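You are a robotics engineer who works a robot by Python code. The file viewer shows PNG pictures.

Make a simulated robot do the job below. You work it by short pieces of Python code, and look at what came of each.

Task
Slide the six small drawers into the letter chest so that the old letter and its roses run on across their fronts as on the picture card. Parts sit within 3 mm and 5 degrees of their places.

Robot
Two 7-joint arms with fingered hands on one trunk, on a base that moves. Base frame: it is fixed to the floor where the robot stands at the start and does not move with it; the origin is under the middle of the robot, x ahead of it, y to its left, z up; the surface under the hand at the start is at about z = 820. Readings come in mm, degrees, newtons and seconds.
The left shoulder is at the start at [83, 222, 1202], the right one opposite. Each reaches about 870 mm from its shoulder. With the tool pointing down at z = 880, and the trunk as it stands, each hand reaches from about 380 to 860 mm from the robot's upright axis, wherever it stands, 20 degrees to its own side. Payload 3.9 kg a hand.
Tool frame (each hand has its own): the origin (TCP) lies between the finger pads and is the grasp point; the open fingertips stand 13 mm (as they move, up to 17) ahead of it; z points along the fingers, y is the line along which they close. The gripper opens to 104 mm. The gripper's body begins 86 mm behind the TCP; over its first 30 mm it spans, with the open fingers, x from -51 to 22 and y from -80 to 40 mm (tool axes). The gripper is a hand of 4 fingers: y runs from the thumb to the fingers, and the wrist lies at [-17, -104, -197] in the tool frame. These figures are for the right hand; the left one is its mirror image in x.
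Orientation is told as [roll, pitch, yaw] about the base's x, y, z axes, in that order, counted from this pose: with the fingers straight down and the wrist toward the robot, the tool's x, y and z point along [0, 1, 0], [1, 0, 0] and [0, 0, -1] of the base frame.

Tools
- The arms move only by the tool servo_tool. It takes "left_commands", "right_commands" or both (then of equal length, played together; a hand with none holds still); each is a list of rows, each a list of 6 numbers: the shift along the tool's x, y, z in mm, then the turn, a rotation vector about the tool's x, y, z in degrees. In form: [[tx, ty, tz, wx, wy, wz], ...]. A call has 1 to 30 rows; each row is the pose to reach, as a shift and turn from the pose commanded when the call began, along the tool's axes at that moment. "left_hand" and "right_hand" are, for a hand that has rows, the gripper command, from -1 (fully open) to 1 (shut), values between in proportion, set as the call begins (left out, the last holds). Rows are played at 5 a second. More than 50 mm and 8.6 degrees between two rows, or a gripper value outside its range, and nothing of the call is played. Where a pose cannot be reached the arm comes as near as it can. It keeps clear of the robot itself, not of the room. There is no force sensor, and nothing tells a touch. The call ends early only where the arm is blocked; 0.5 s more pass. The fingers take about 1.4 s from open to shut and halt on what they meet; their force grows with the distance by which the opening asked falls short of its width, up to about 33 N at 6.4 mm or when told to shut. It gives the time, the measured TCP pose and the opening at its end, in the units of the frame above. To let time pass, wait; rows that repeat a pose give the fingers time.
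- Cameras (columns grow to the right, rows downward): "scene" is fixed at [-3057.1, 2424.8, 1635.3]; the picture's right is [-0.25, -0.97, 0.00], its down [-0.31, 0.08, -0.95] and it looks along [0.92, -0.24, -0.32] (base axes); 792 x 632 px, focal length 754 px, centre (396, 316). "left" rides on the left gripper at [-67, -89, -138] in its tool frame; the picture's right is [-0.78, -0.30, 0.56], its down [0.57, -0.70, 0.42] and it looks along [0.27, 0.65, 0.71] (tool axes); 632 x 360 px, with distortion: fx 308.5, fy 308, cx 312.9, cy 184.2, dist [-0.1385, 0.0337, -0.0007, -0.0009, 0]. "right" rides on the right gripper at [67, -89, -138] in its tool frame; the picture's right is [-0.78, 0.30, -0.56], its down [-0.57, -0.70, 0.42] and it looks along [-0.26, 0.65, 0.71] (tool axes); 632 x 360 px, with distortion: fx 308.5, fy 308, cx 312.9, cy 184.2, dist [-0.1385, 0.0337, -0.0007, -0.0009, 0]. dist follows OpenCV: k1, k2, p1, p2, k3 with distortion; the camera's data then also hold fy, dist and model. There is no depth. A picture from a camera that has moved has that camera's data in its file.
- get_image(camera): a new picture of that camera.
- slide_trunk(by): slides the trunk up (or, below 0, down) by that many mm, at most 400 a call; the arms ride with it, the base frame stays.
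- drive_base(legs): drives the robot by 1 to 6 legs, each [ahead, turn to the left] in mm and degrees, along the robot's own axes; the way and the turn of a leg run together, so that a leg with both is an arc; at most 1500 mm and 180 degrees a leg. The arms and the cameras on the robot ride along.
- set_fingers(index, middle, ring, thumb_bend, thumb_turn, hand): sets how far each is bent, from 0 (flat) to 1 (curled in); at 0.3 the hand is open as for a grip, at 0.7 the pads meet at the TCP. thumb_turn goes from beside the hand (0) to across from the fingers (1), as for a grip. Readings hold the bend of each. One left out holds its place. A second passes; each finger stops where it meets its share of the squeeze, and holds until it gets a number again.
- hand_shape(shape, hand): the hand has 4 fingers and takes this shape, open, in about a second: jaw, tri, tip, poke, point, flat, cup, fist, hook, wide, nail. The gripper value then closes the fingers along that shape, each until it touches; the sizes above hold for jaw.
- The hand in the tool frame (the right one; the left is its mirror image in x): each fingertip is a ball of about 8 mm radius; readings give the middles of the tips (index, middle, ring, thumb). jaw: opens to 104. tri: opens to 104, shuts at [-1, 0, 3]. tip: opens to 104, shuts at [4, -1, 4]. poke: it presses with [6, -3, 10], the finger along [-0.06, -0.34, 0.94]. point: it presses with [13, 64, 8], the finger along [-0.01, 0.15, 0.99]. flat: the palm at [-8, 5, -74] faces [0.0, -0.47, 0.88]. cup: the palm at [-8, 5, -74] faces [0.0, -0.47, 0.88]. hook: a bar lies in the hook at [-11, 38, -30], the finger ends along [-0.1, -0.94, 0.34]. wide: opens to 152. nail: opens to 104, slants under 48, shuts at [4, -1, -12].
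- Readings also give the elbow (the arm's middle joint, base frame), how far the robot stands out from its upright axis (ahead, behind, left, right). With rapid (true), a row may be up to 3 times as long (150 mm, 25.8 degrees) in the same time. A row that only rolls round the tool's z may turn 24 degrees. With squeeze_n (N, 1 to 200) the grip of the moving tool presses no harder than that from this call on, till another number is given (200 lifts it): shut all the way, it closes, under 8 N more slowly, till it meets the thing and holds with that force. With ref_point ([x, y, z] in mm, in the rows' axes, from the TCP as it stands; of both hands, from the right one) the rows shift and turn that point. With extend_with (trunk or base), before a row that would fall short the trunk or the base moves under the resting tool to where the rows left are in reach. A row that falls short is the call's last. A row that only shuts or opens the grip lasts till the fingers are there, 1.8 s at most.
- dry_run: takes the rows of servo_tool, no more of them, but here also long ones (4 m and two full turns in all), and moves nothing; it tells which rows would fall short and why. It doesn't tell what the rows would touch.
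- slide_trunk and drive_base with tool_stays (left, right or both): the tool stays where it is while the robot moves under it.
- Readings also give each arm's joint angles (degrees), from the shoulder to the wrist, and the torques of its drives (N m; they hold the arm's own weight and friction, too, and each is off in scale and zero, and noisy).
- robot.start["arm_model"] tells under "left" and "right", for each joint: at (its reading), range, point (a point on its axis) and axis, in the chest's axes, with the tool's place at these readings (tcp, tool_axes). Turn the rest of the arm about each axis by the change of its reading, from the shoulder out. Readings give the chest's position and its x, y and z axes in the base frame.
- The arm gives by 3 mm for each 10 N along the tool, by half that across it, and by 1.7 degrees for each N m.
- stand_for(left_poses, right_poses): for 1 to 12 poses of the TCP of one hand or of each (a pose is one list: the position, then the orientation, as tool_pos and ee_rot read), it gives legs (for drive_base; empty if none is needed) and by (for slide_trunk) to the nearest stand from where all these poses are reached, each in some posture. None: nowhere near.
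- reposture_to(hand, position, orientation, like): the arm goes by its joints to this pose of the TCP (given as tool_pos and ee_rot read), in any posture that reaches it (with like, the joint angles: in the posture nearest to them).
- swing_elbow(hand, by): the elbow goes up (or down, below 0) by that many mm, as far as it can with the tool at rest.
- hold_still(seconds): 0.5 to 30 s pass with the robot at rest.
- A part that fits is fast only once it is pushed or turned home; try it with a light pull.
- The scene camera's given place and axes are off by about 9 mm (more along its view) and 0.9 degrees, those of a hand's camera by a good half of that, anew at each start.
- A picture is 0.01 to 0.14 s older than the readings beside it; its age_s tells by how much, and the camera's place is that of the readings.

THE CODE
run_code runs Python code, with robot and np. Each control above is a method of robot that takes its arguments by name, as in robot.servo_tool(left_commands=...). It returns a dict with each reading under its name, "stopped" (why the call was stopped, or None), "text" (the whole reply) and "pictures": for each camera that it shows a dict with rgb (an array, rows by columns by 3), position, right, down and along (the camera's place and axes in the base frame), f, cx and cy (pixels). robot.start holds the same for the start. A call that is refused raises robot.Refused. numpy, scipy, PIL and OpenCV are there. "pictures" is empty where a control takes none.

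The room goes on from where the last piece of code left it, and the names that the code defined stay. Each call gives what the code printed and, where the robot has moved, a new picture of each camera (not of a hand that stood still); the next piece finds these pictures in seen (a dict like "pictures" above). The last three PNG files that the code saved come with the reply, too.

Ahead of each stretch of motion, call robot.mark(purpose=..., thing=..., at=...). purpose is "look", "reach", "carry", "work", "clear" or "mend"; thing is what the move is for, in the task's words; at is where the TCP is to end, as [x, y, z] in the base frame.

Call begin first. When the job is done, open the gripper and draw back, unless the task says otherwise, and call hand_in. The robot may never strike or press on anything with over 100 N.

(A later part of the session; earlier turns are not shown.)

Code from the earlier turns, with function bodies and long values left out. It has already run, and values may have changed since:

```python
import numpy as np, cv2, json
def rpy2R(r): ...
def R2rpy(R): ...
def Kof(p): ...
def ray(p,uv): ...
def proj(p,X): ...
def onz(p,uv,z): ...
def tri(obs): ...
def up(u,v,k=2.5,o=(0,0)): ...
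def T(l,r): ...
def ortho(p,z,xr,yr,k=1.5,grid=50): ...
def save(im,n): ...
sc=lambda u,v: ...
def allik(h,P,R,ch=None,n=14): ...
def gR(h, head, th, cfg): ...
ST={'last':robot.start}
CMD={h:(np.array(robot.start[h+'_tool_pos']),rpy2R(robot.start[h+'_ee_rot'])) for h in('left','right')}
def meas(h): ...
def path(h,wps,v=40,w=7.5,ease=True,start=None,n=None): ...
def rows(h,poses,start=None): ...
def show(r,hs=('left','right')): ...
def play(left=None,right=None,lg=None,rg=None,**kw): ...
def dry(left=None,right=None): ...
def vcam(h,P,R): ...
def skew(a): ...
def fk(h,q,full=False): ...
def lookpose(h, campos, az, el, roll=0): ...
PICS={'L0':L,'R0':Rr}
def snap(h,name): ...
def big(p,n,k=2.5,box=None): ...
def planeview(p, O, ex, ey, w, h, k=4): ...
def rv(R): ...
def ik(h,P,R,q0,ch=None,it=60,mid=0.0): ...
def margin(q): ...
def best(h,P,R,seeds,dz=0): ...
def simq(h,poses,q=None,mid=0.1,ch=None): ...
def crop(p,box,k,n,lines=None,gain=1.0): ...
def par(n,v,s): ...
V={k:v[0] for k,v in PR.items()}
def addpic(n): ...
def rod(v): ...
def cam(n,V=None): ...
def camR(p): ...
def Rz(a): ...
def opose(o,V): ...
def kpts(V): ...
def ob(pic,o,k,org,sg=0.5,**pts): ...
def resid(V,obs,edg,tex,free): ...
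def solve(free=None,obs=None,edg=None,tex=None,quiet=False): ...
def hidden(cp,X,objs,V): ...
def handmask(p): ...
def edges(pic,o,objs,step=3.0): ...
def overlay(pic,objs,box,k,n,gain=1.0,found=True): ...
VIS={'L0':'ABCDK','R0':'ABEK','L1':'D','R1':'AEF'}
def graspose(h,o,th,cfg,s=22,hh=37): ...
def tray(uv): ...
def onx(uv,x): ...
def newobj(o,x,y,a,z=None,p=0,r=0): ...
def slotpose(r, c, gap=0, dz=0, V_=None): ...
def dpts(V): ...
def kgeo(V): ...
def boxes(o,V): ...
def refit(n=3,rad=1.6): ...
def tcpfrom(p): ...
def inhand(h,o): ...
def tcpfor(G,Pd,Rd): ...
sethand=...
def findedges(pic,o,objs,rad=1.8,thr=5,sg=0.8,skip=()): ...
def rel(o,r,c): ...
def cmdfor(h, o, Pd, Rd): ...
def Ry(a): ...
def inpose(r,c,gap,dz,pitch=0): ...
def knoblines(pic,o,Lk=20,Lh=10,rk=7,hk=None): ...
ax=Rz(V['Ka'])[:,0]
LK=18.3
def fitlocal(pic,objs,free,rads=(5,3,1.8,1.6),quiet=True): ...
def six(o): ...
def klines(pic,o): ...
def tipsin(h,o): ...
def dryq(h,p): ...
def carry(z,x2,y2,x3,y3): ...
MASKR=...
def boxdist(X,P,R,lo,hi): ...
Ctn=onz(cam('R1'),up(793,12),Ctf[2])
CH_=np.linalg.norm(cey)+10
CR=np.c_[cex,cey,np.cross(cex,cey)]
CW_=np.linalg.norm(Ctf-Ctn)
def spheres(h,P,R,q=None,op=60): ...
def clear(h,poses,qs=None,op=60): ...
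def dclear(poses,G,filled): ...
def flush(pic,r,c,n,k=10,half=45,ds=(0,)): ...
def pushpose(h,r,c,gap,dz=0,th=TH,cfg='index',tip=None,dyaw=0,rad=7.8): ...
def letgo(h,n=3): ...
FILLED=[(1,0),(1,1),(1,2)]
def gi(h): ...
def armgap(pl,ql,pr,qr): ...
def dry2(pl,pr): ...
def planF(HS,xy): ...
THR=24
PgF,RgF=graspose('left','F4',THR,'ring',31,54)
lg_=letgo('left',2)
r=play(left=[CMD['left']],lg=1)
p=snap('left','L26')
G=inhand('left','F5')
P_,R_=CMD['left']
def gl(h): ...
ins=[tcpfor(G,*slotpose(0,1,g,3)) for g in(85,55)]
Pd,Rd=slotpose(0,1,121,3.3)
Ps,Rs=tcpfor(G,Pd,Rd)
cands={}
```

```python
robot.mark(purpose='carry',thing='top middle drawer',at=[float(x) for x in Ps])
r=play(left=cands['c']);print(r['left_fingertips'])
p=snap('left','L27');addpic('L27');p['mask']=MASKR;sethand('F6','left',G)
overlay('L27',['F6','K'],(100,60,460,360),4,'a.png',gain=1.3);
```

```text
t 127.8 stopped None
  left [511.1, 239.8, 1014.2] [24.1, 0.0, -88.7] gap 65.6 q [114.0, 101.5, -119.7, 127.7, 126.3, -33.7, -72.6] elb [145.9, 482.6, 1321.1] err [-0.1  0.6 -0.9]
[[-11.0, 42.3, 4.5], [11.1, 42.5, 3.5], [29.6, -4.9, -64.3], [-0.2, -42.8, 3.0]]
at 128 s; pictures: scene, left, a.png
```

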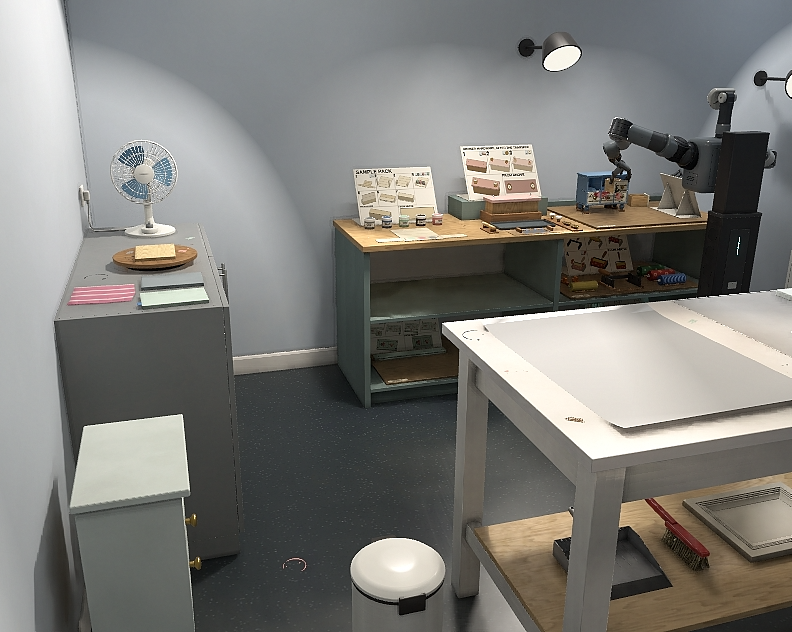

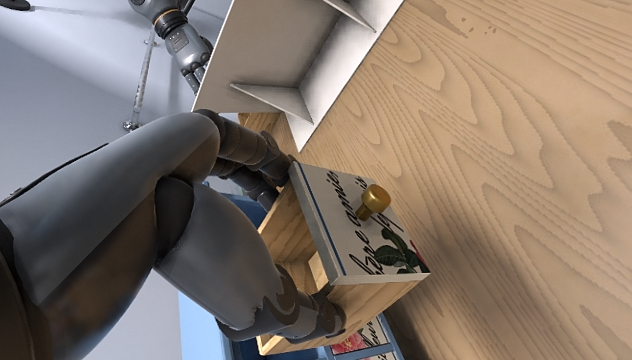

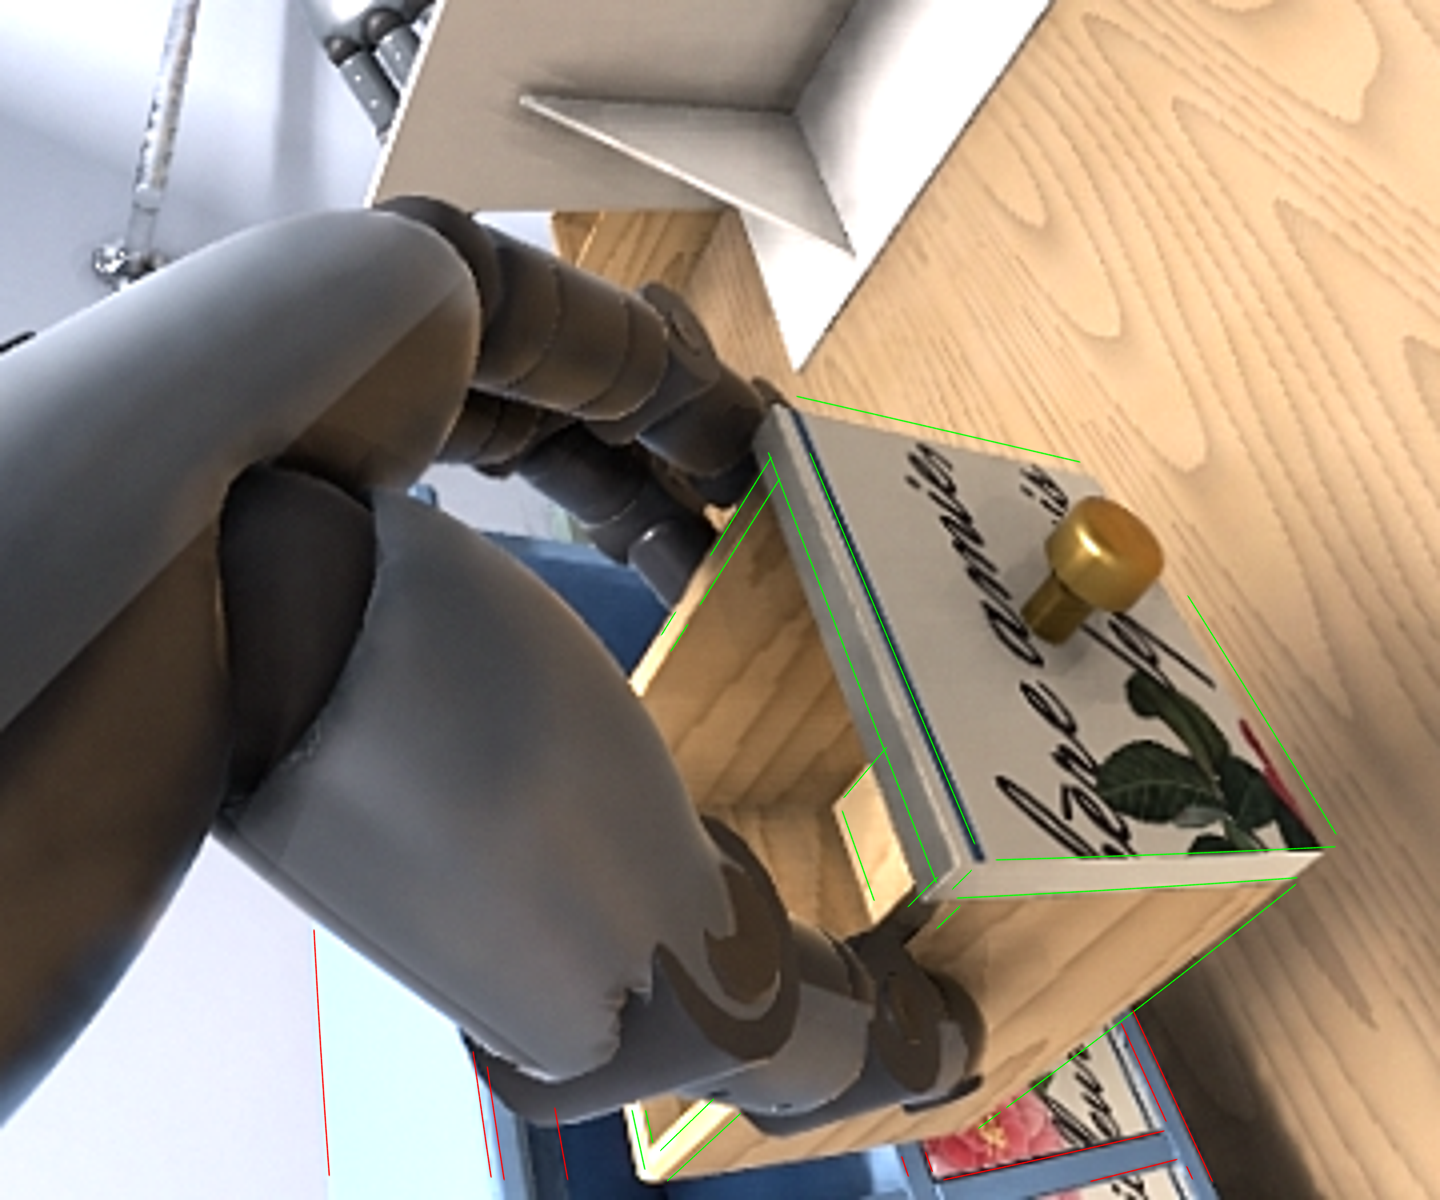

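```python
ob('L27','F6',4,(100,60),sg=.6,FTR=(778,401),PTR=(752,440),FBR=(1088,472),FBL=(1324,851),FTL=(957,866),PTL=(922,903),PBL=(1287,880),BTL=(643,1182))
fitlocal('L27',['F6'],six('F6'),rads=(.05,),quiet=True)
fitlocal('L27',['F6','K'],six('F6'),rads=(1.5,1.2,1.2),quiet=False);tipsin('left','F6');rel('F6',0,1)
print('tcp from picture',tcpfrom(PICS['L27'])[0],'reading',PICS['L27']['tcp'],'cmd',CMD['left'][0])
overlay('L27',['F6','K'],(160,140,460,360),5,'a.png',gain=1.3)
G=inhand('left','F6')
for g in(60,58,56,54): print(g,clear('left',[tcpfor(G,*slotpose(0,1,g,2))],op=44))
```

```text
{'F6x': (480.88, 0.39), 'F6y': (239.98, 0.27), 'F6z': (960.93, 0.33), 'F6a': (1.79, 0.12), 'F6p': (0.27, 0.11), 'F6r': (0.19, 0.12), 'L27pt0': (0.15, 0.32), 'L27pt1': (-0.55, 0.35), 'L27pt2': (-0.01, 0.36), 'L27pr0': (0.07, 0.06), 'L27pr1': (0.01, 0.06), 'L27pr2': (-0.03, 0.08)}
tips in drawer [[21.4, -43.2, 44.9], [41.1, -43.5, 54.9], [30.4, 4.2, 124.2], [31.4, 41.8, 50.5]]
F6 front [-118.65, -1.18, 2.27] back [-18.97, -1.48, 1.8] yaw,pitch,roll [-0.17, 0.27, 0.19]
tcp from picture [ 513.   240.9 1014.9] reading [ 511.1  239.8 1014.2] cmd [ 511.2  239.2 1015.1]
60 {('chest', 'thumb'): (20, 0), ('chest', 'ring'): (5, 0), ('chest', 'finger'): (10, 0)}
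58 {('chest', 'thumb'): (18, 0), ('chest', 'ring'): (4, 0), ('chest', 'finger'): (8, 0)}
56 {('chest', 'thumb'): (16, 0), ('chest', 'ring'): (3, 0), ('chest', 'finger'): (6, 0)}
54 {('chest', 'thumb'): (14, 0), ('chest', 'ring'): (3, 0), ('chest', 'finger'): (4, 0)}
at 128 s; pictures: a.png
```

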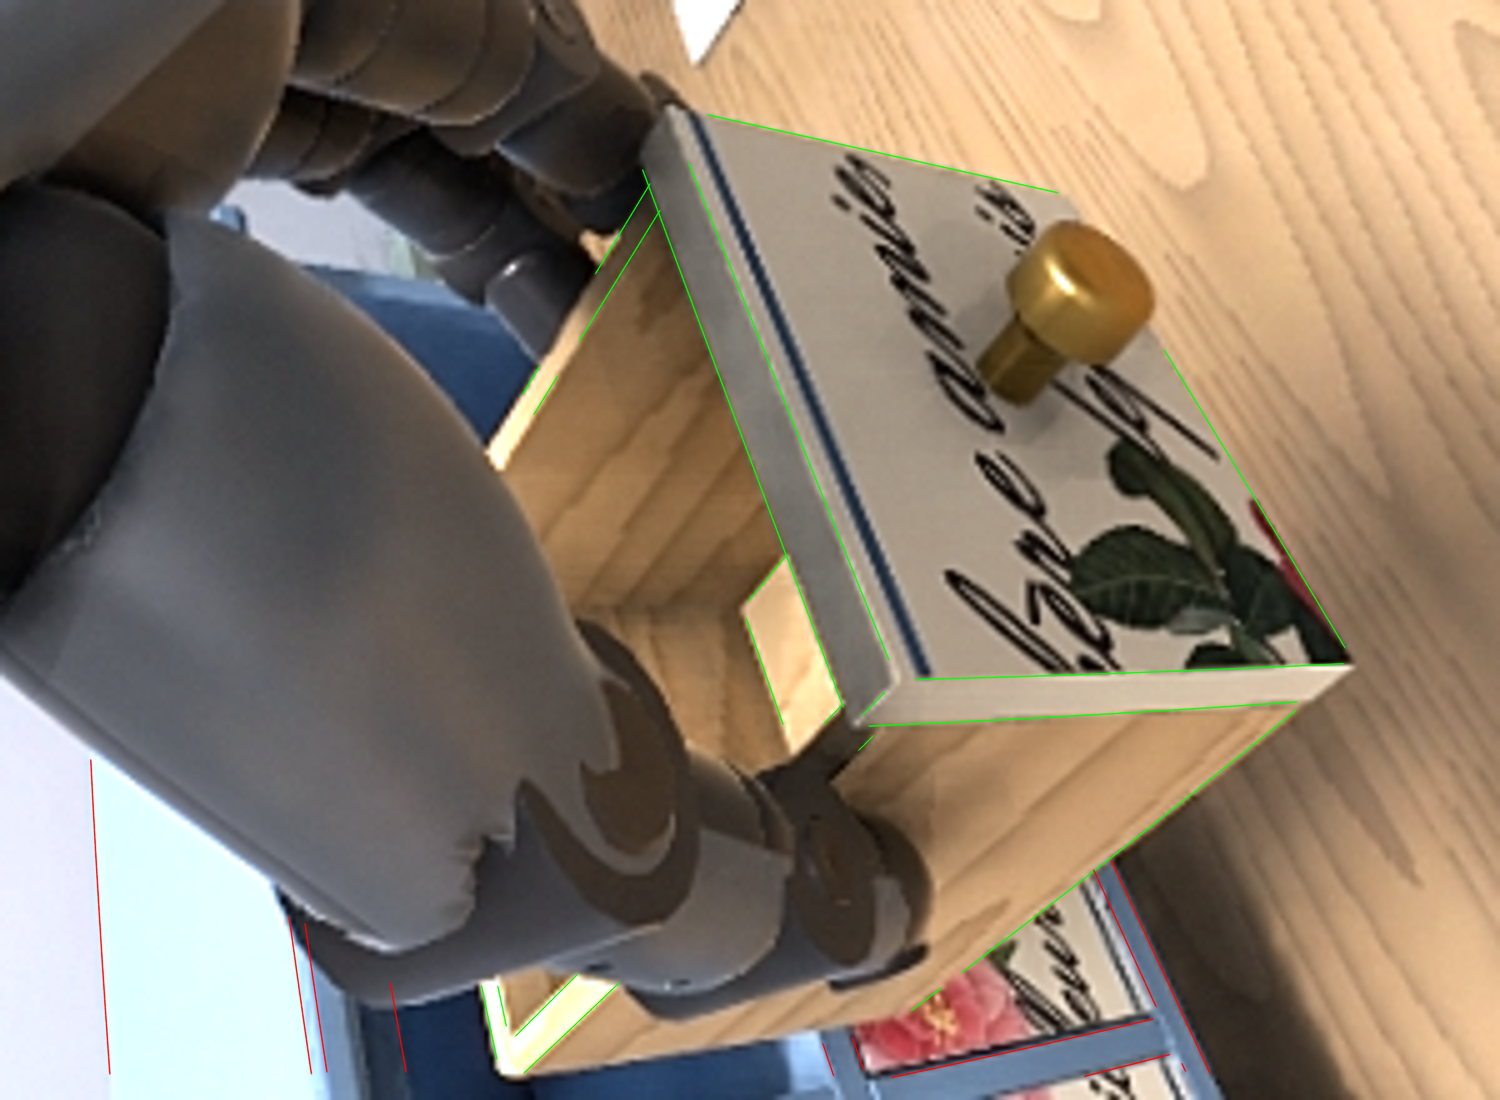

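```python
w=[cmdfor('left','F6',*inpose(0,1,108,3.4,0)),cmdfor('left','F6',*inpose(0,1,78,3.2,0)),cmdfor('left','F6',*inpose(0,1,57.5,2.2,0))]
pp=path('left',w[:1],v=5,w=.8,ease=False)+path('left',w[1:],start=w[0],v=10)
t=dryq('left',pp);print(len(pp),t)
if 'every row' in t:
    robot.mark(purpose='carry',thing='top middle drawer',at=[float(x) for x in w[-1][0]])
    r=play(left=pp);print(r['left_fingertips'])
    p=snap('left','L28');addpic('L28');p['mask']=MASKR;sethand('F7','left',G)
    overlay('L28',['F7','K'],(100,60,460,360),4,'a.png',gain=1.3);
```

```text
10 every row is in reach
t 132.1 stopped None
  left [572.3, 243.3, 1014.4] [24.4, 0.0, -88.5] gap 65.6 q [107.7, 90.1, -113.2, 113.2, 135.6, -34.6, -79.6] elb [197.7, 464.0, 1326.8] err [ 0.3  0.5 -0.8]
[[-11.0, 42.3, 4.5], [11.1, 42.5, 3.5], [29.6, -4.9, -64.3], [-0.4, -44.0, 3.3]]
at 132 s; pictures: scene, left, a.png
```

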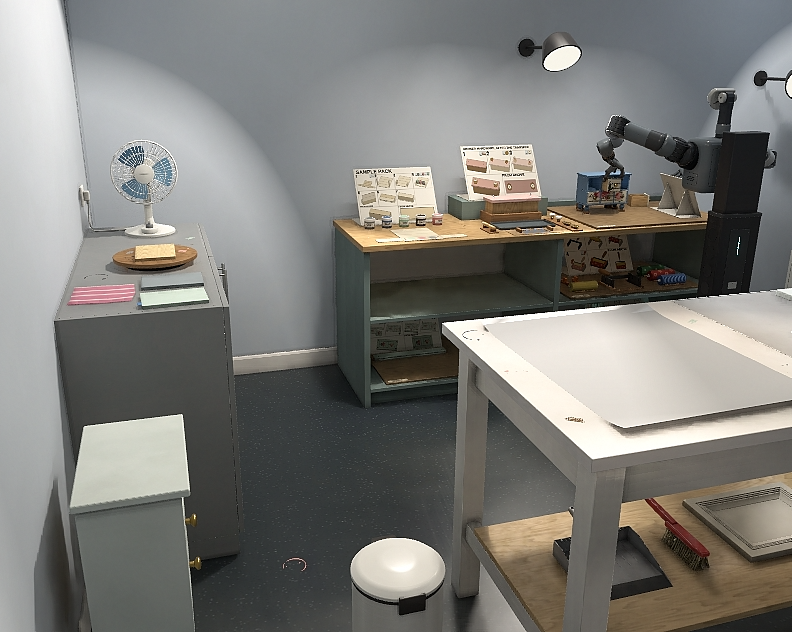

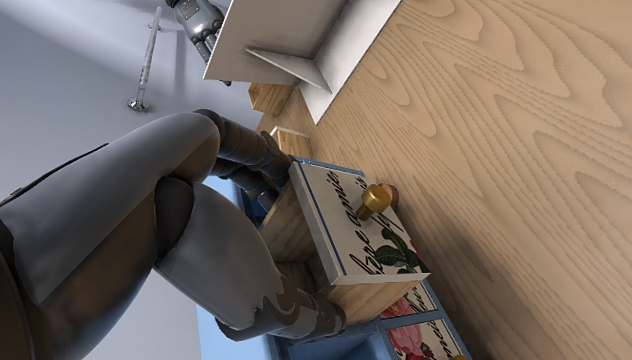

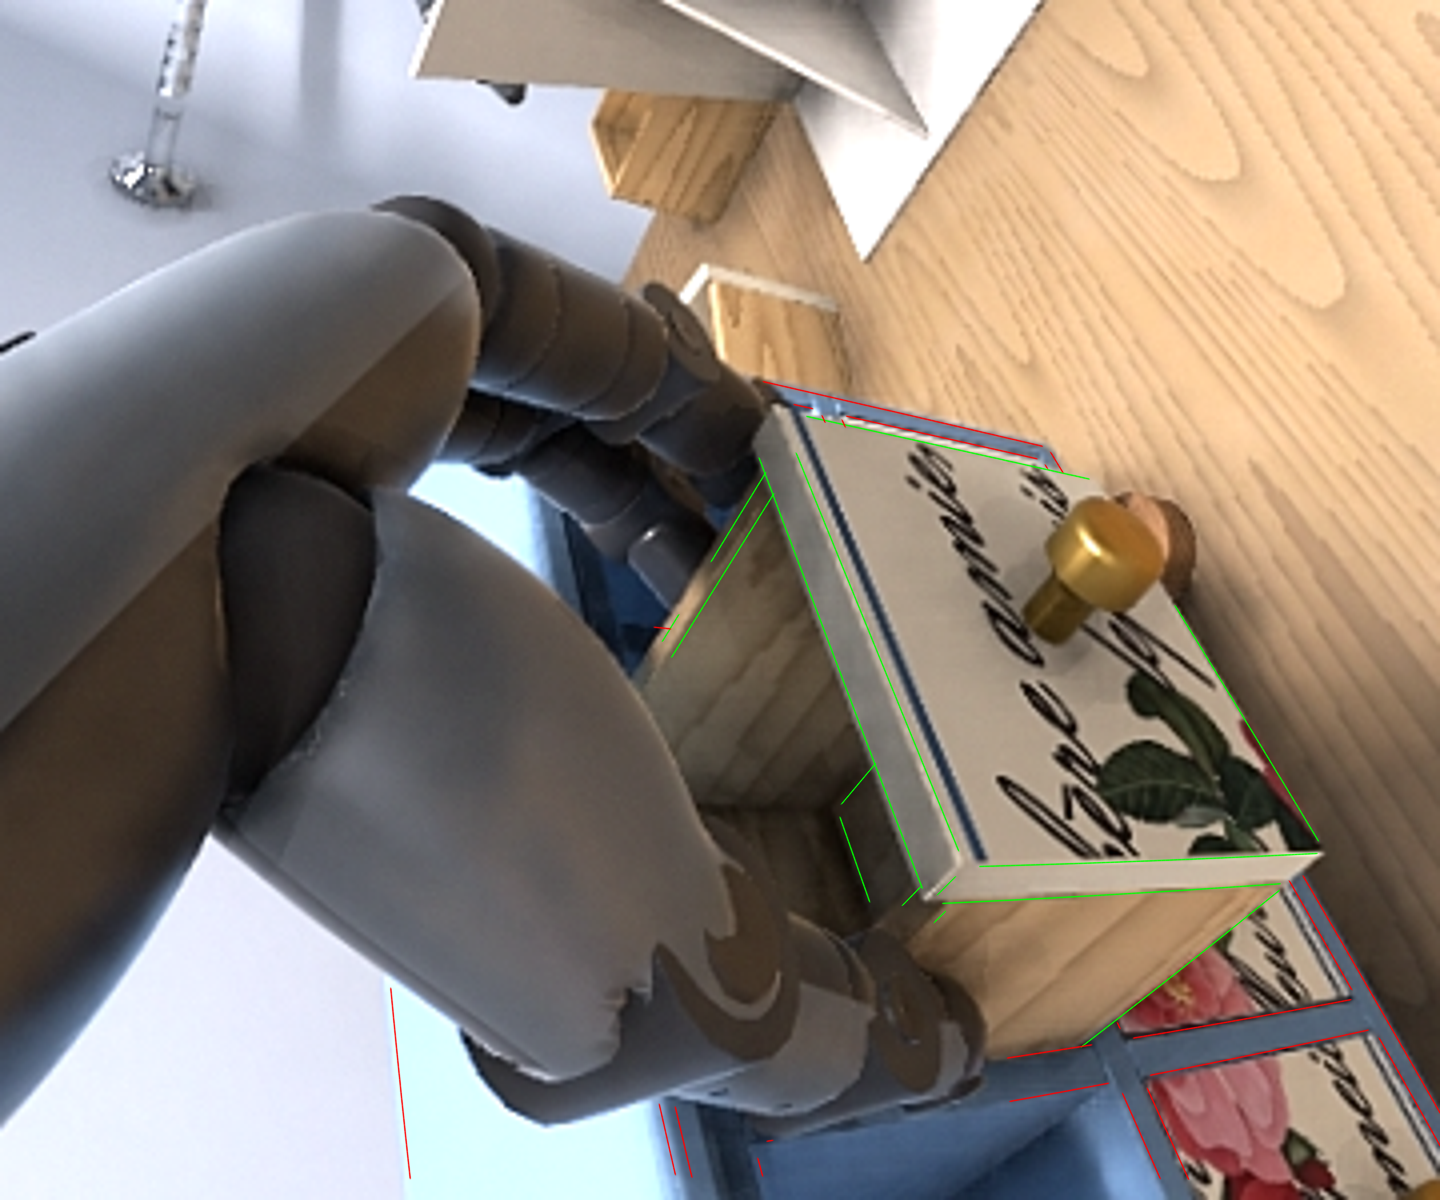

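```python
TIPM=np.array([10.3,60.2,3.8]);kwF=dict(th=30,cfg='ring',tip=TIPM,rad=8.5)
P_,R_=CMD['left'];lg_=letgo('left')
pre=pushpose('left',0,1,57.5+5+8,-10,**kwF);en=pushpose('left',0,1,0,0,**kwF)
ppl=lg_+path('left',[(P_-ax*60+[0,0,2],gR('left',2,26,'ring')),((P_-ax*92)*.6+pre[0]*.4,gR('left',2,29,'ring')),pre],v=25,start=lg_[-1])
Pk,Rk=slotpose(0,1);print([tuple(((p_+r_@TIPM-Pk)@Rk).round().astype(int).tolist()) for p_,r_ in ppl])
qs=simq('left',ppl+[en],mid=0);print(qs[-2][0].round(),qs[-1][0].round(),clear('left',[en]))
t=dryq('left',ppl+[en]);print(t)
if 'every row' in t:
    robot.mark(purpose='reach',thing='knob of the top middle drawer',at=[float(x) for x in pre[0]])
    r=play(left=ppl,lg=-1);print(r['left_fingertips'])
    p=snap('left','L29');addpic('L29')
    P,R=slotpose(0,1,57.5,-7);newobj('F8',P[0],P[1],V['Ka'],P[2],-8.7,0)
    P,R=opose('F8',V);kn=P+R@[-LK,0,V['Hf']/2];Pt,Rt=meas('left');tip=Pt+Rt@np.array(ST['last']['left_fingertips'][1]);print('knob expected',kn,'tip',tip)
    crop(p,(150,100,400,360),4,'a.png',klines('L29','F8'),1.3)
```

```text
[(-17, -62, 58), (-17, -62, 58), (-17, -62, 59), (-28, -62, 59), (-50, -62, 59), (-73, -62, 60), (-93, -54, 55), (-104, -38, 45), (-103, -19, 33), (-99, -6, 26), (-97, 0, 23)]
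[ 110.  112. -124.  129.  127.  -31.  -89.] [ 111.   97. -123.  113.  143.  -31.  -98.] {('chest', 'thumb'): (28, 0), ('chest', 'ring'): (8, 0), ('chest', 'finger'): (18, 0)}
every row is in reach
t 138.2 stopped None
  left [486.9, 302.2, 979.5] [29.7, -0.2, -88.0] gap 103.8 q [105.8, 112.5, -119.2, 129.1, 128.4, -31.7, -89.4] elb [95.0, 496.5, 1295.8] err [-2.4  0.5  0. ]
[[-11.0, 58.3, 3.6], [10.7, 59.9, 4.2], [29.9, -6.7, -53.9], [0.0, -60.7, 1.7]]
knob expected [518.9 242.5 981.2] tip [500.4 242.7 981.4]
at 138 s; pictures: scene, left, a.png
```

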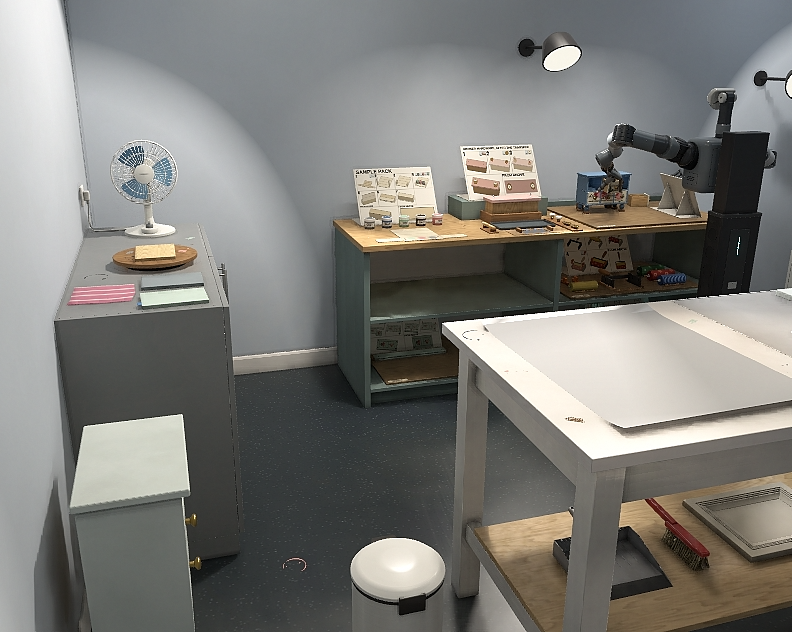

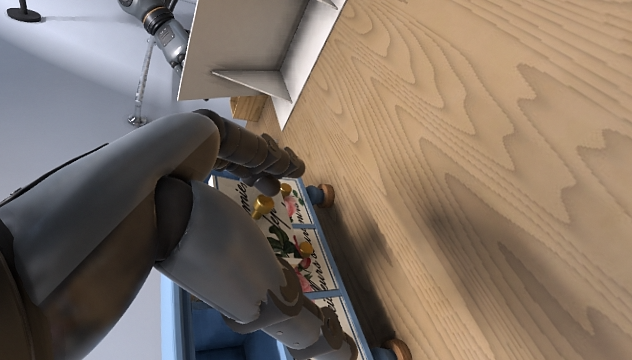

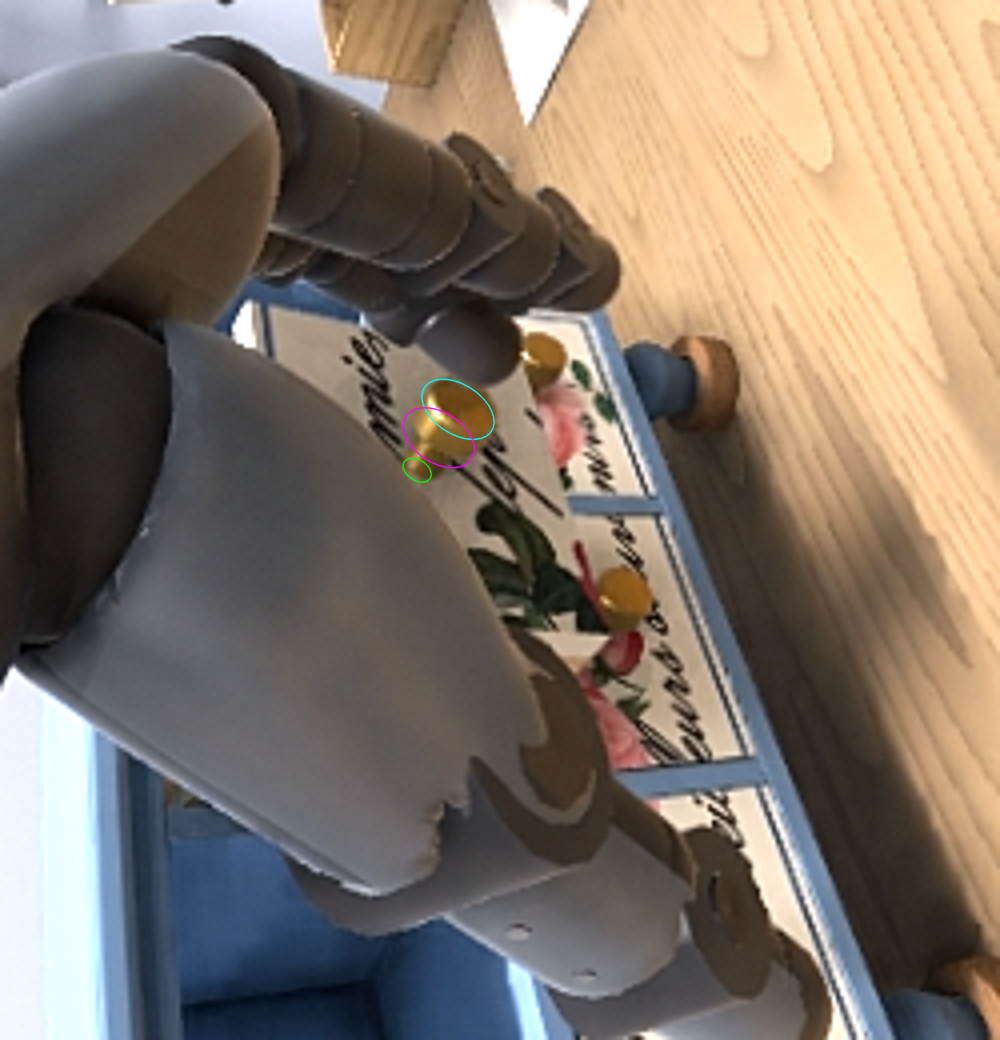

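```python
kwF['tip']=np.array(ST['last']['left_fingertips'][1])
w=[pushpose('left',0,1,60,-10,**kwF),pushpose('left',0,1,30,-3.5,**kwF),pushpose('left',0,1,-0.4,-.5,**kwF)]
pp=path('left',w,v=10);t=dryq('left',pp);print(t)
if 'every row' in t:
    robot.mark(purpose='work',thing='top middle drawer',at=[float(x) for x in w[-1][0]])
    r=play(left=pp);print(r['left_fingertips'])
    p=snap('left','L30');addpic('L30')
    fitlocal('L30',['K'],[],rads=(2,1.2),quiet=False)
    flush('L30',0,1,'a.png',7,60)
```

```text
every row is in reach
t 142.3 stopped None
  left [559.2, 305.5, 988.4] [29.6, -0.1, -88.0] gap 103.9 q [106.1, 97.6, -118.0, 113.0, 141.3, -32.3, -96.4] elb [163.1, 480.5, 1316.8] err [-0.4  1.7 -0.7]
[[-11.0, 58.3, 3.6], [10.7, 59.9, 4.2], [29.9, -6.7, -53.9], [0.0, -60.7, 1.7]]
{'L30pt0': (0.21, 0.26), 'L30pt1': (-0.18, 0.27), 'L30pt2': (-0.63, 0.22), 'L30pr0': (0.13, 0.05), 'L30pr1': (0.07, 0.05), 'L30pr2': (-0.05, 0.06)}
px per mm depth [-0.4  0.8]
at 142 s; pictures: scene, left, a.png
```

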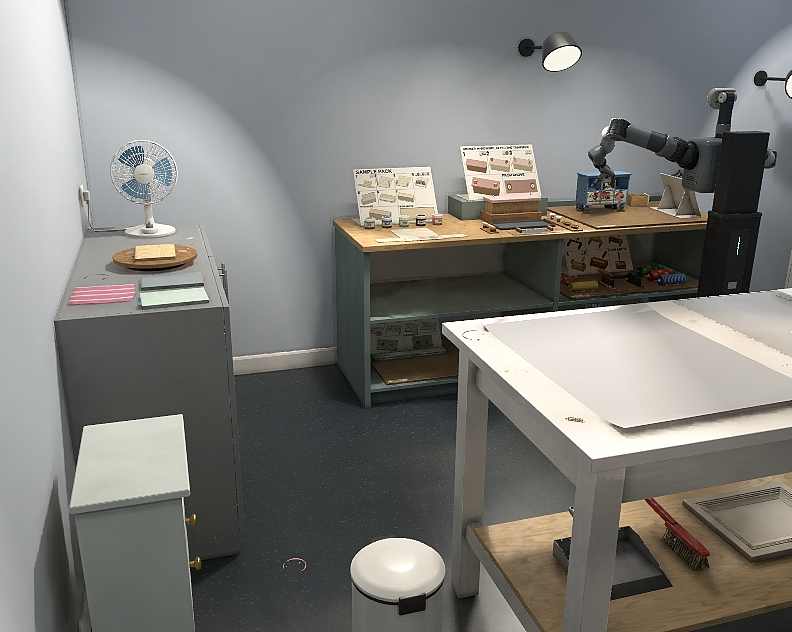

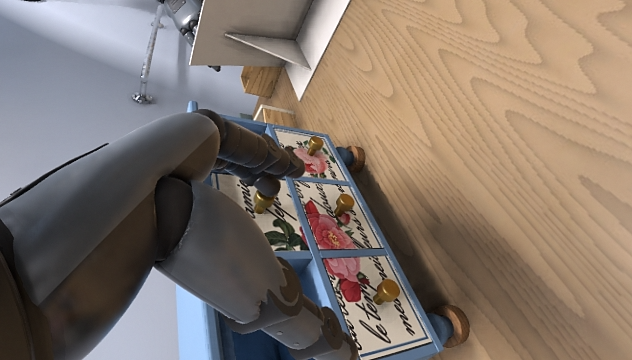

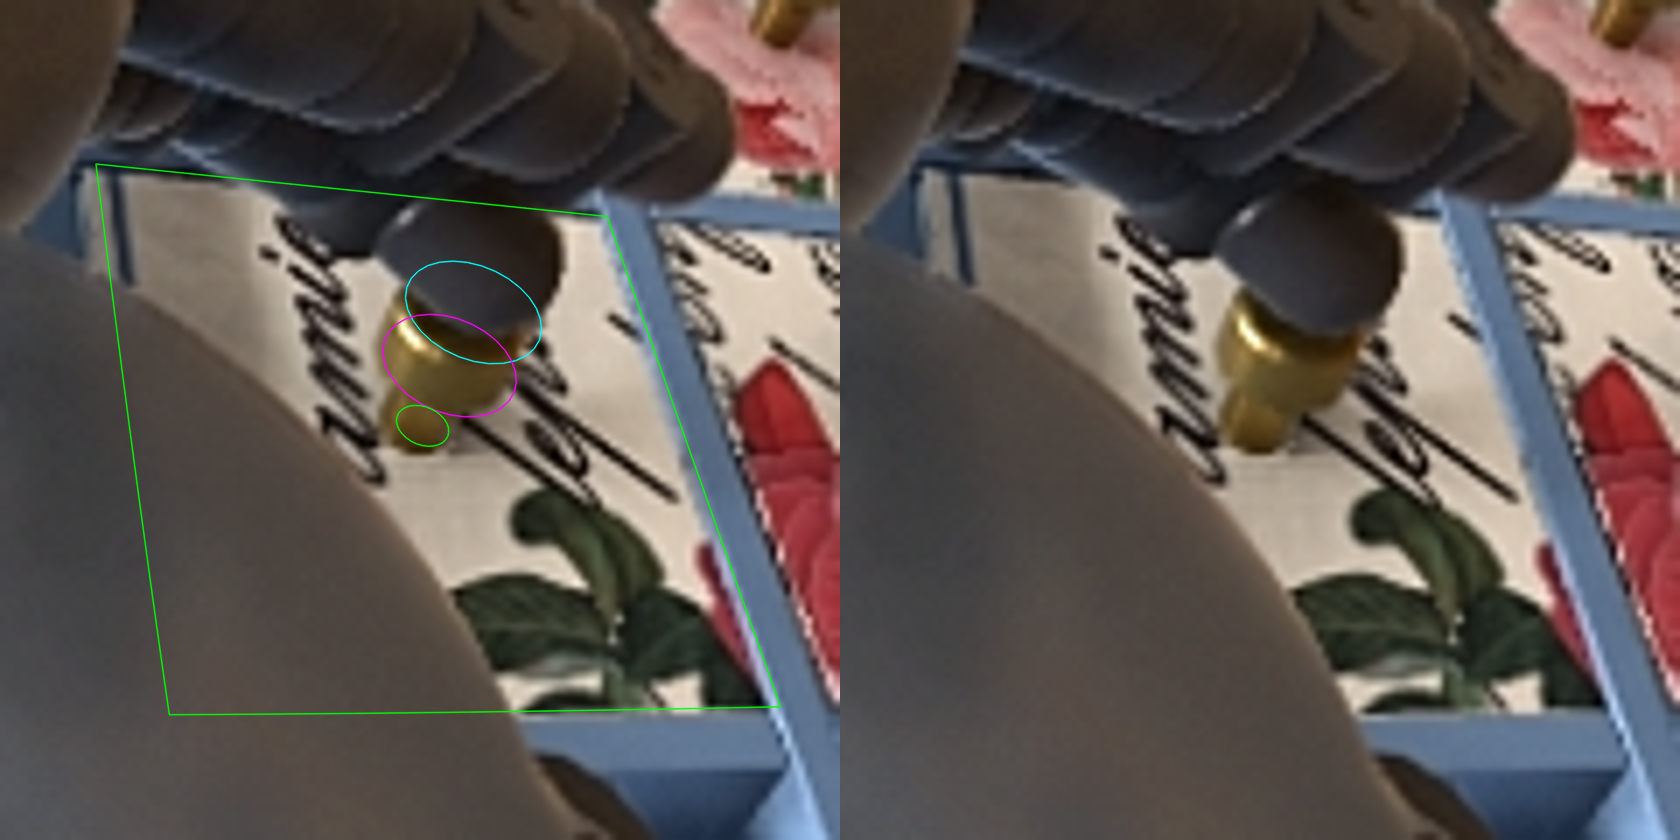

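```python
FILLED.append((0,1))
for s_,th in[(31,24),(45,5),(50,0),(55,0),(55,-5),(62,0),(62,-5)]:
    Pg,Rg=graspose('left','A',th,'ring',s_,54);q=best('left',Pg,Rg,[[80,30,-90,50,30,-50,60]])
    print(s_,th,Pg,None if q is None else q.round(),clear('left',[(Pg,Rg)],None if q is None else [(q,0,0)]))
```

```text
31 24 [739.6 -60.6 888. ] [ 80.  -1. -88.  35.  45. -60.  48.] {('card', 'wrist'): (7, 0), ('card', 'flange'): (-7, 0), ('card', 'heel'): (6, 0), ('card', 'palm'): (30, 0), ('card', 'cam'): (-4, 0), ('card', 'fore'): (27, 0)}
45 5 [742.9 -47.  888. ] [ 74.  14. -76.  52.  47. -54.  50.] {('card', 'cam'): (-10, 0)}
50 0 [744.1 -42.1 888. ] [ 73.  16. -74.  54.  50. -51.  49.] {('card', 'cam'): (3, 0)}
55 0 [745.3 -37.3 888. ] [ 73.  17. -74.  54.  50. -51.  49.] {('card', 'cam'): (8, 0)}
55 -5 [745.3 -37.3 888. ] [ 72.  19. -73.  56.  53. -49.  48.] {('card', 'cam'): (21, 0)}
62 0 [747.  -30.5 888. ] [ 73.  18. -74.  55.  50. -51.  48.] {('card', 'cam'): (15, 0)}
62 -5 [747.  -30.5 888. ] [ 72.  20. -72.  56.  54. -48.  48.] {('chest', 'fore'): (28, 0), ('card', 'cam'): (27, 0)}
at 142 s; pictures: none, as the robot has not moved
```

```python
import inspect
a=robot.get_image(camera='scene')['pictures']['scene']['rgb'];b=robot.get_image(camera='left')['pictures']['left']['rgb'];c=robot.get_image(camera='right')['pictures']['right']['rgb']
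save(a,'a.png');save(cv2.resize(b,None,fx=2,fy=2,interpolation=cv2.INTER_CUBIC),'b.png');save(cv2.resize(c,None,fx=2,fy=2,interpolation=cv2.INTER_CUBIC),'c.png')
print(VIS); print(Ctn,CR,CW_,CH_)
```

```text
{'L0': 'ABCDK', 'R0': 'ABEK', 'L1': 'D', 'R1': 'AEF', 'L2': ['D2'], 'L3': ['D2', 'B', 'C', 'K'], 'L4': ['D2', 'B', 'C', 'K'], 'L6': ['D3', 'K']}
[ 363.6  -90.6 1029.3] [[ 1.  -0.   0.1]
 [-0.1 -0.4  0.9]
 [ 0.  -0.9 -0.4]] 306.3758887300954 218.83504371803951
at 144 s; pictures: a.png, b.png, c.png
```

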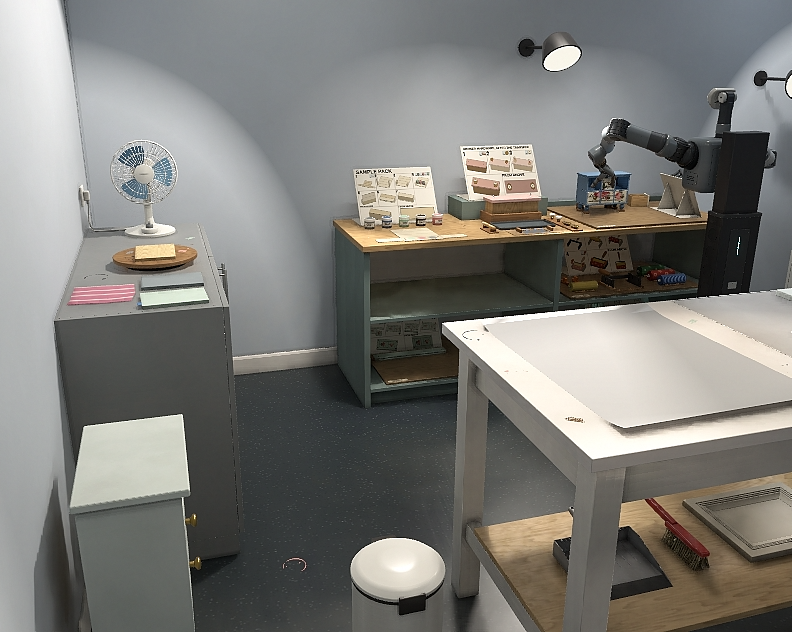

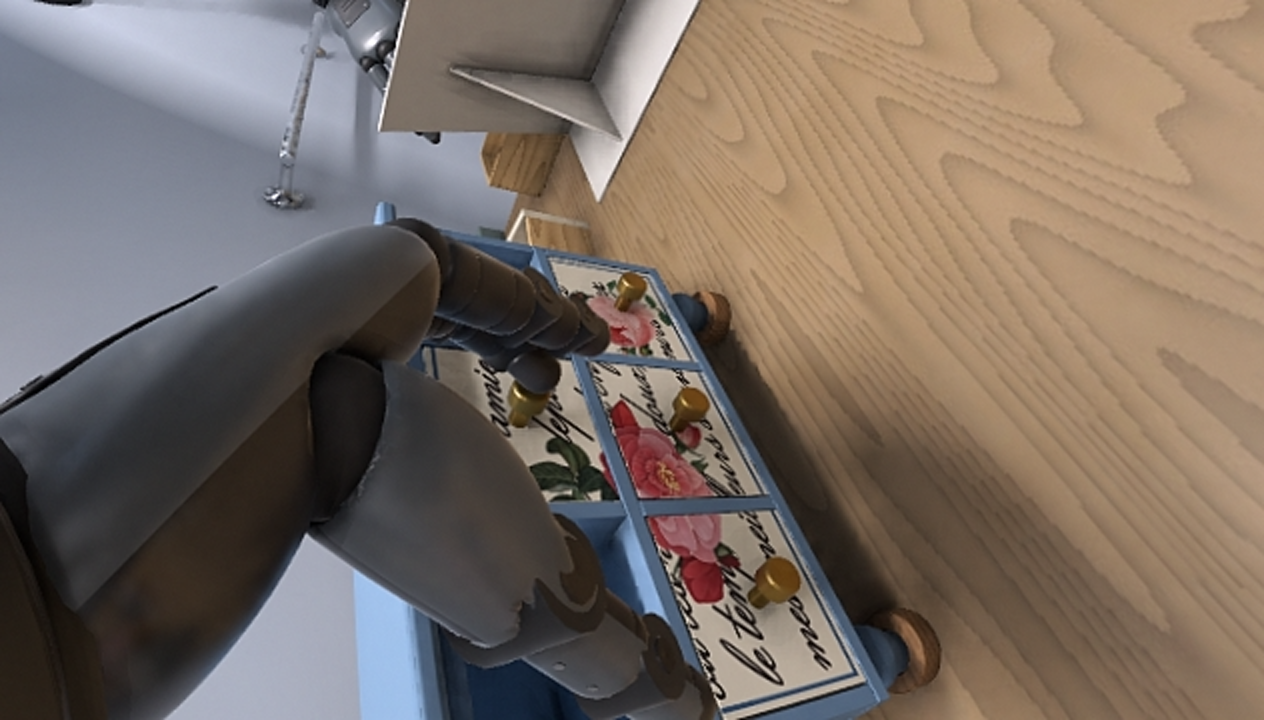

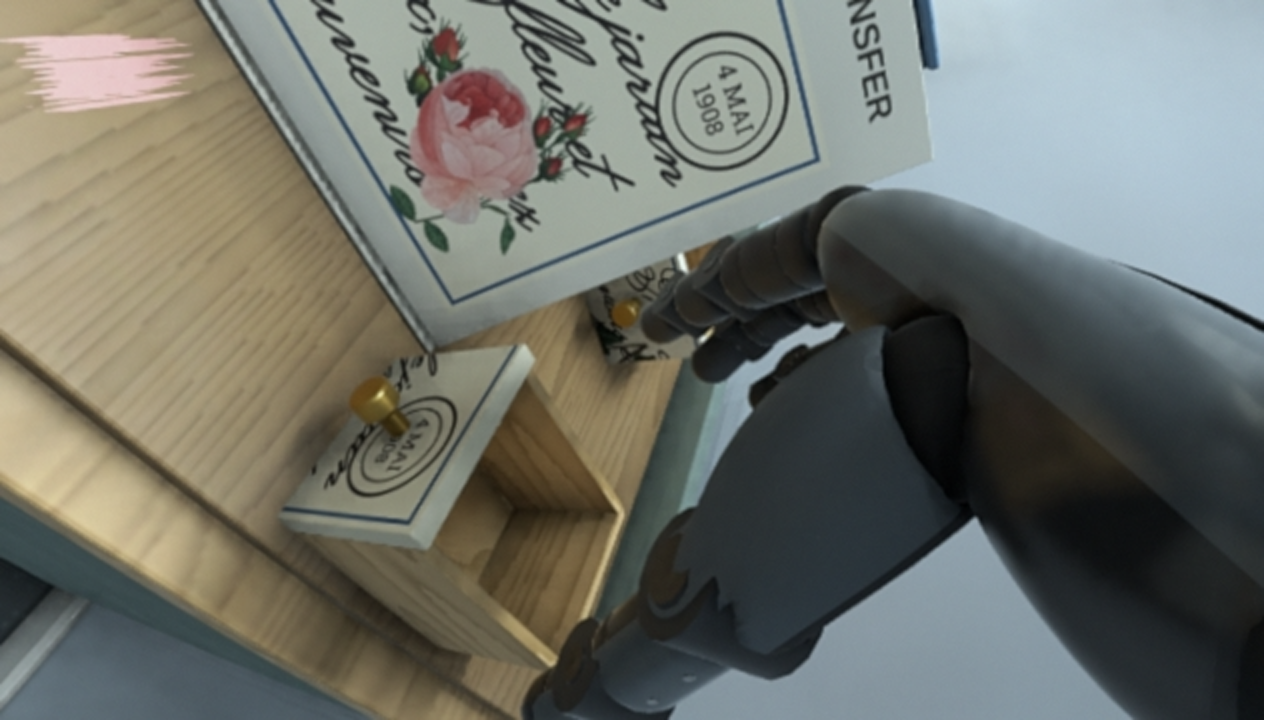

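```python
P0,R0=CMD['left']
Pg,Rg=graspose('left','A',-5,'ring',62,54);print(Pg,R2rpy(Rg))
wps=[(P0-ax*45+[0,0,3],R0),(np.array([505,215,1000.]),gR('left',18,23,'ring')),(np.array([545,55,1000.]),gR('left',48,10,'ring')),(np.array([665,-15,985.]),gR('left',69,0,'ring')),(Pg+[0,0,62],Rg)]
pl=path('left',wps,v=42,w=7)
qs=simq('left',pl);print(len(pl))
for (p,r),(q,e,er) in zip(pl,qs):print(p.round(),np.round(R2rpy(r)),q.round(),round(e,1))
print(clear('left',pl,qs));print(dryq('left',pl))
pr=[CMD['right']];print(armgap(pl,qs,pr,simq('right',pr)))
pd=path('left',[(Pg,Rg)],start=pl[-1],v=20);qd=simq('left',pd,q=qs[-1][0]);print(clear('left',pd,qd),armgap(pd,qd,pr,simq('right',pr)))
```

```text
[747.  -30.5 888. ] [-1.4 35.  73.7]
16
[539. 304. 990.] [ 0. -0. -0.] [ 102.  103. -114.  119.  136.  -32.  -93.] 0.0
[510. 290. 995.] [-0.  1.  2.] [ 101.  109. -112.  128.  125.  -31.  -81.] 0.0
[506. 254. 998.] [-0.  4.  9.] [  98.  107. -109.  135.  105.  -26.  -53.] 0.0
[ 505.  221. 1000.] [-0.  6. 15.] [  96.  103. -108.  139.   84.  -26.  -25.] 0.0
[ 506.  191. 1000.] [-0.  9. 21.] [  93.   98. -105.  140.   69.  -28.   -3.] 0.0
[ 511.  157. 1000.] [-0. 12. 27.] [  91.   92. -102.  139.   60.  -33.   16.] 0.0
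[ 519.  120. 1000.] [-0. 15. 33.] [ 89.  83. -98. 136.  56. -39.  30.] 0.0
[ 531.   84. 1000.] [-0. 17. 40.] [ 89.  75. -95. 132.  54. -44.  41.] 0.0
[ 545.   56. 1000.] [-1. 20. 46.] [ 88.  68. -93. 128.  54. -49.  49.] 0.0
[566.  32. 999.] [-1. 23. 52.] [ 88.  62. -91. 121.  55. -51.  56.] 0.0
[599.  11. 995.] [-1. 25. 58.] [ 87.  55. -89. 112.  57. -53.  59.] 0.0
[636.  -5. 990.] [-1. 28. 63.] [ 87.  48. -88. 102.  59. -53.  61.] 0.0
[674. -18. 983.] [-1. 31. 68.] [ 86.  41. -87.  91.  61. -52.  61.] 0.0
[711. -26. 969.] [-1. 33. 71.] [ 85.  35. -87.  78.  64. -49.  58.] 0.0
[736. -30. 956.] [-1. 34. 73.] [ 84.  29. -86.  68.  66. -47.  55.] 0.0
[747. -30. 950.] [-1. 35. 74.] [ 84.  27. -85.  63.  67. -47.  53.] 0.0
{('chest', 'ring'): (29, 0)}
every row is in reach
(140, 11, 'finger', 'finger')
{('card', 'cam'): (27, 4), ('chest', 'fore'): (29, 4)} (120, 4, 'cam', 'finger')
at 146 s; pictures: scene
```

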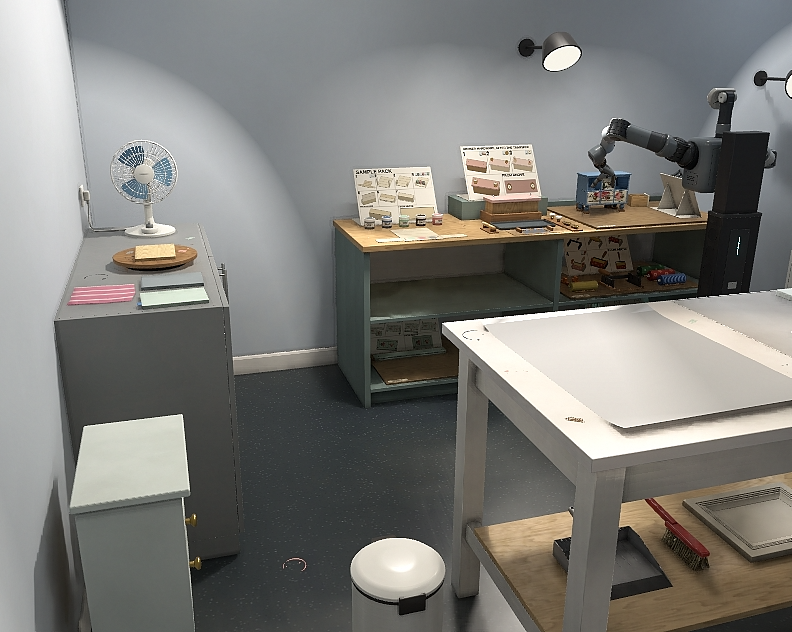

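```python
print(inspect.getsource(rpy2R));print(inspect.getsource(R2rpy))
R0=np.array([[0,1,0],[1,0,0],[0,0,-1.]])
print(R2rpy(CMD['left'][1]),R2rpy(meas('left')[1]),ST['last']['left_ee_rot'],np.abs(meas('left')[1]-CMD['left'][1]).max())
import types
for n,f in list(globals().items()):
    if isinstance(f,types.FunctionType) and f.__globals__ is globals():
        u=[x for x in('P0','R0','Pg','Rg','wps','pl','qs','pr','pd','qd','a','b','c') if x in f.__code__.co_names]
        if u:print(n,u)
```

```text
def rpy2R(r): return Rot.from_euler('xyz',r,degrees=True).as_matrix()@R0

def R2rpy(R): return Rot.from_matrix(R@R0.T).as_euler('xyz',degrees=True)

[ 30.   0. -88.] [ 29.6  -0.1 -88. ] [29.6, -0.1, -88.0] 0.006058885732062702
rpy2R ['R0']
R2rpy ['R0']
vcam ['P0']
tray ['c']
at 146 s; pictures: none, as the robot has not moved
```

```python
robot.mark(purpose='reach',thing='top-left drawer',at=(Pg+[0,0,62]).round().tolist())
play(left=pl)
q=ST['last']['left_joint angles'];print(q,ST['last']['left_elbow'])
snap('left','L31');addpic('L31')
overlay('L31',['A'],(100,40,520,360),3,'a.png',1.2)
pd=path('left',[(Pg,Rg)],v=20);qd=simq('left',pd);print(clear('left',pd,qd))
```

```text
t 149.9 stopped None
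  left [746.4, -31.1, 950.2] [-4.9, 0.2, -14.1] gap 103.9 q [92.2, 26.2, -100.1, 63.0, 78.9, -39.2, 55.8] elb [379.0, 228.6, 1233.5] err [-0.6 -0.6  0.2]
[92.2, 26.2, -100.1, 63.0, 78.9, -39.2, 55.8] [379.0, 228.6, 1233.5]
{('card', 'cam'): (27, 4)}
at 150 s; pictures: scene, left, a.png
```

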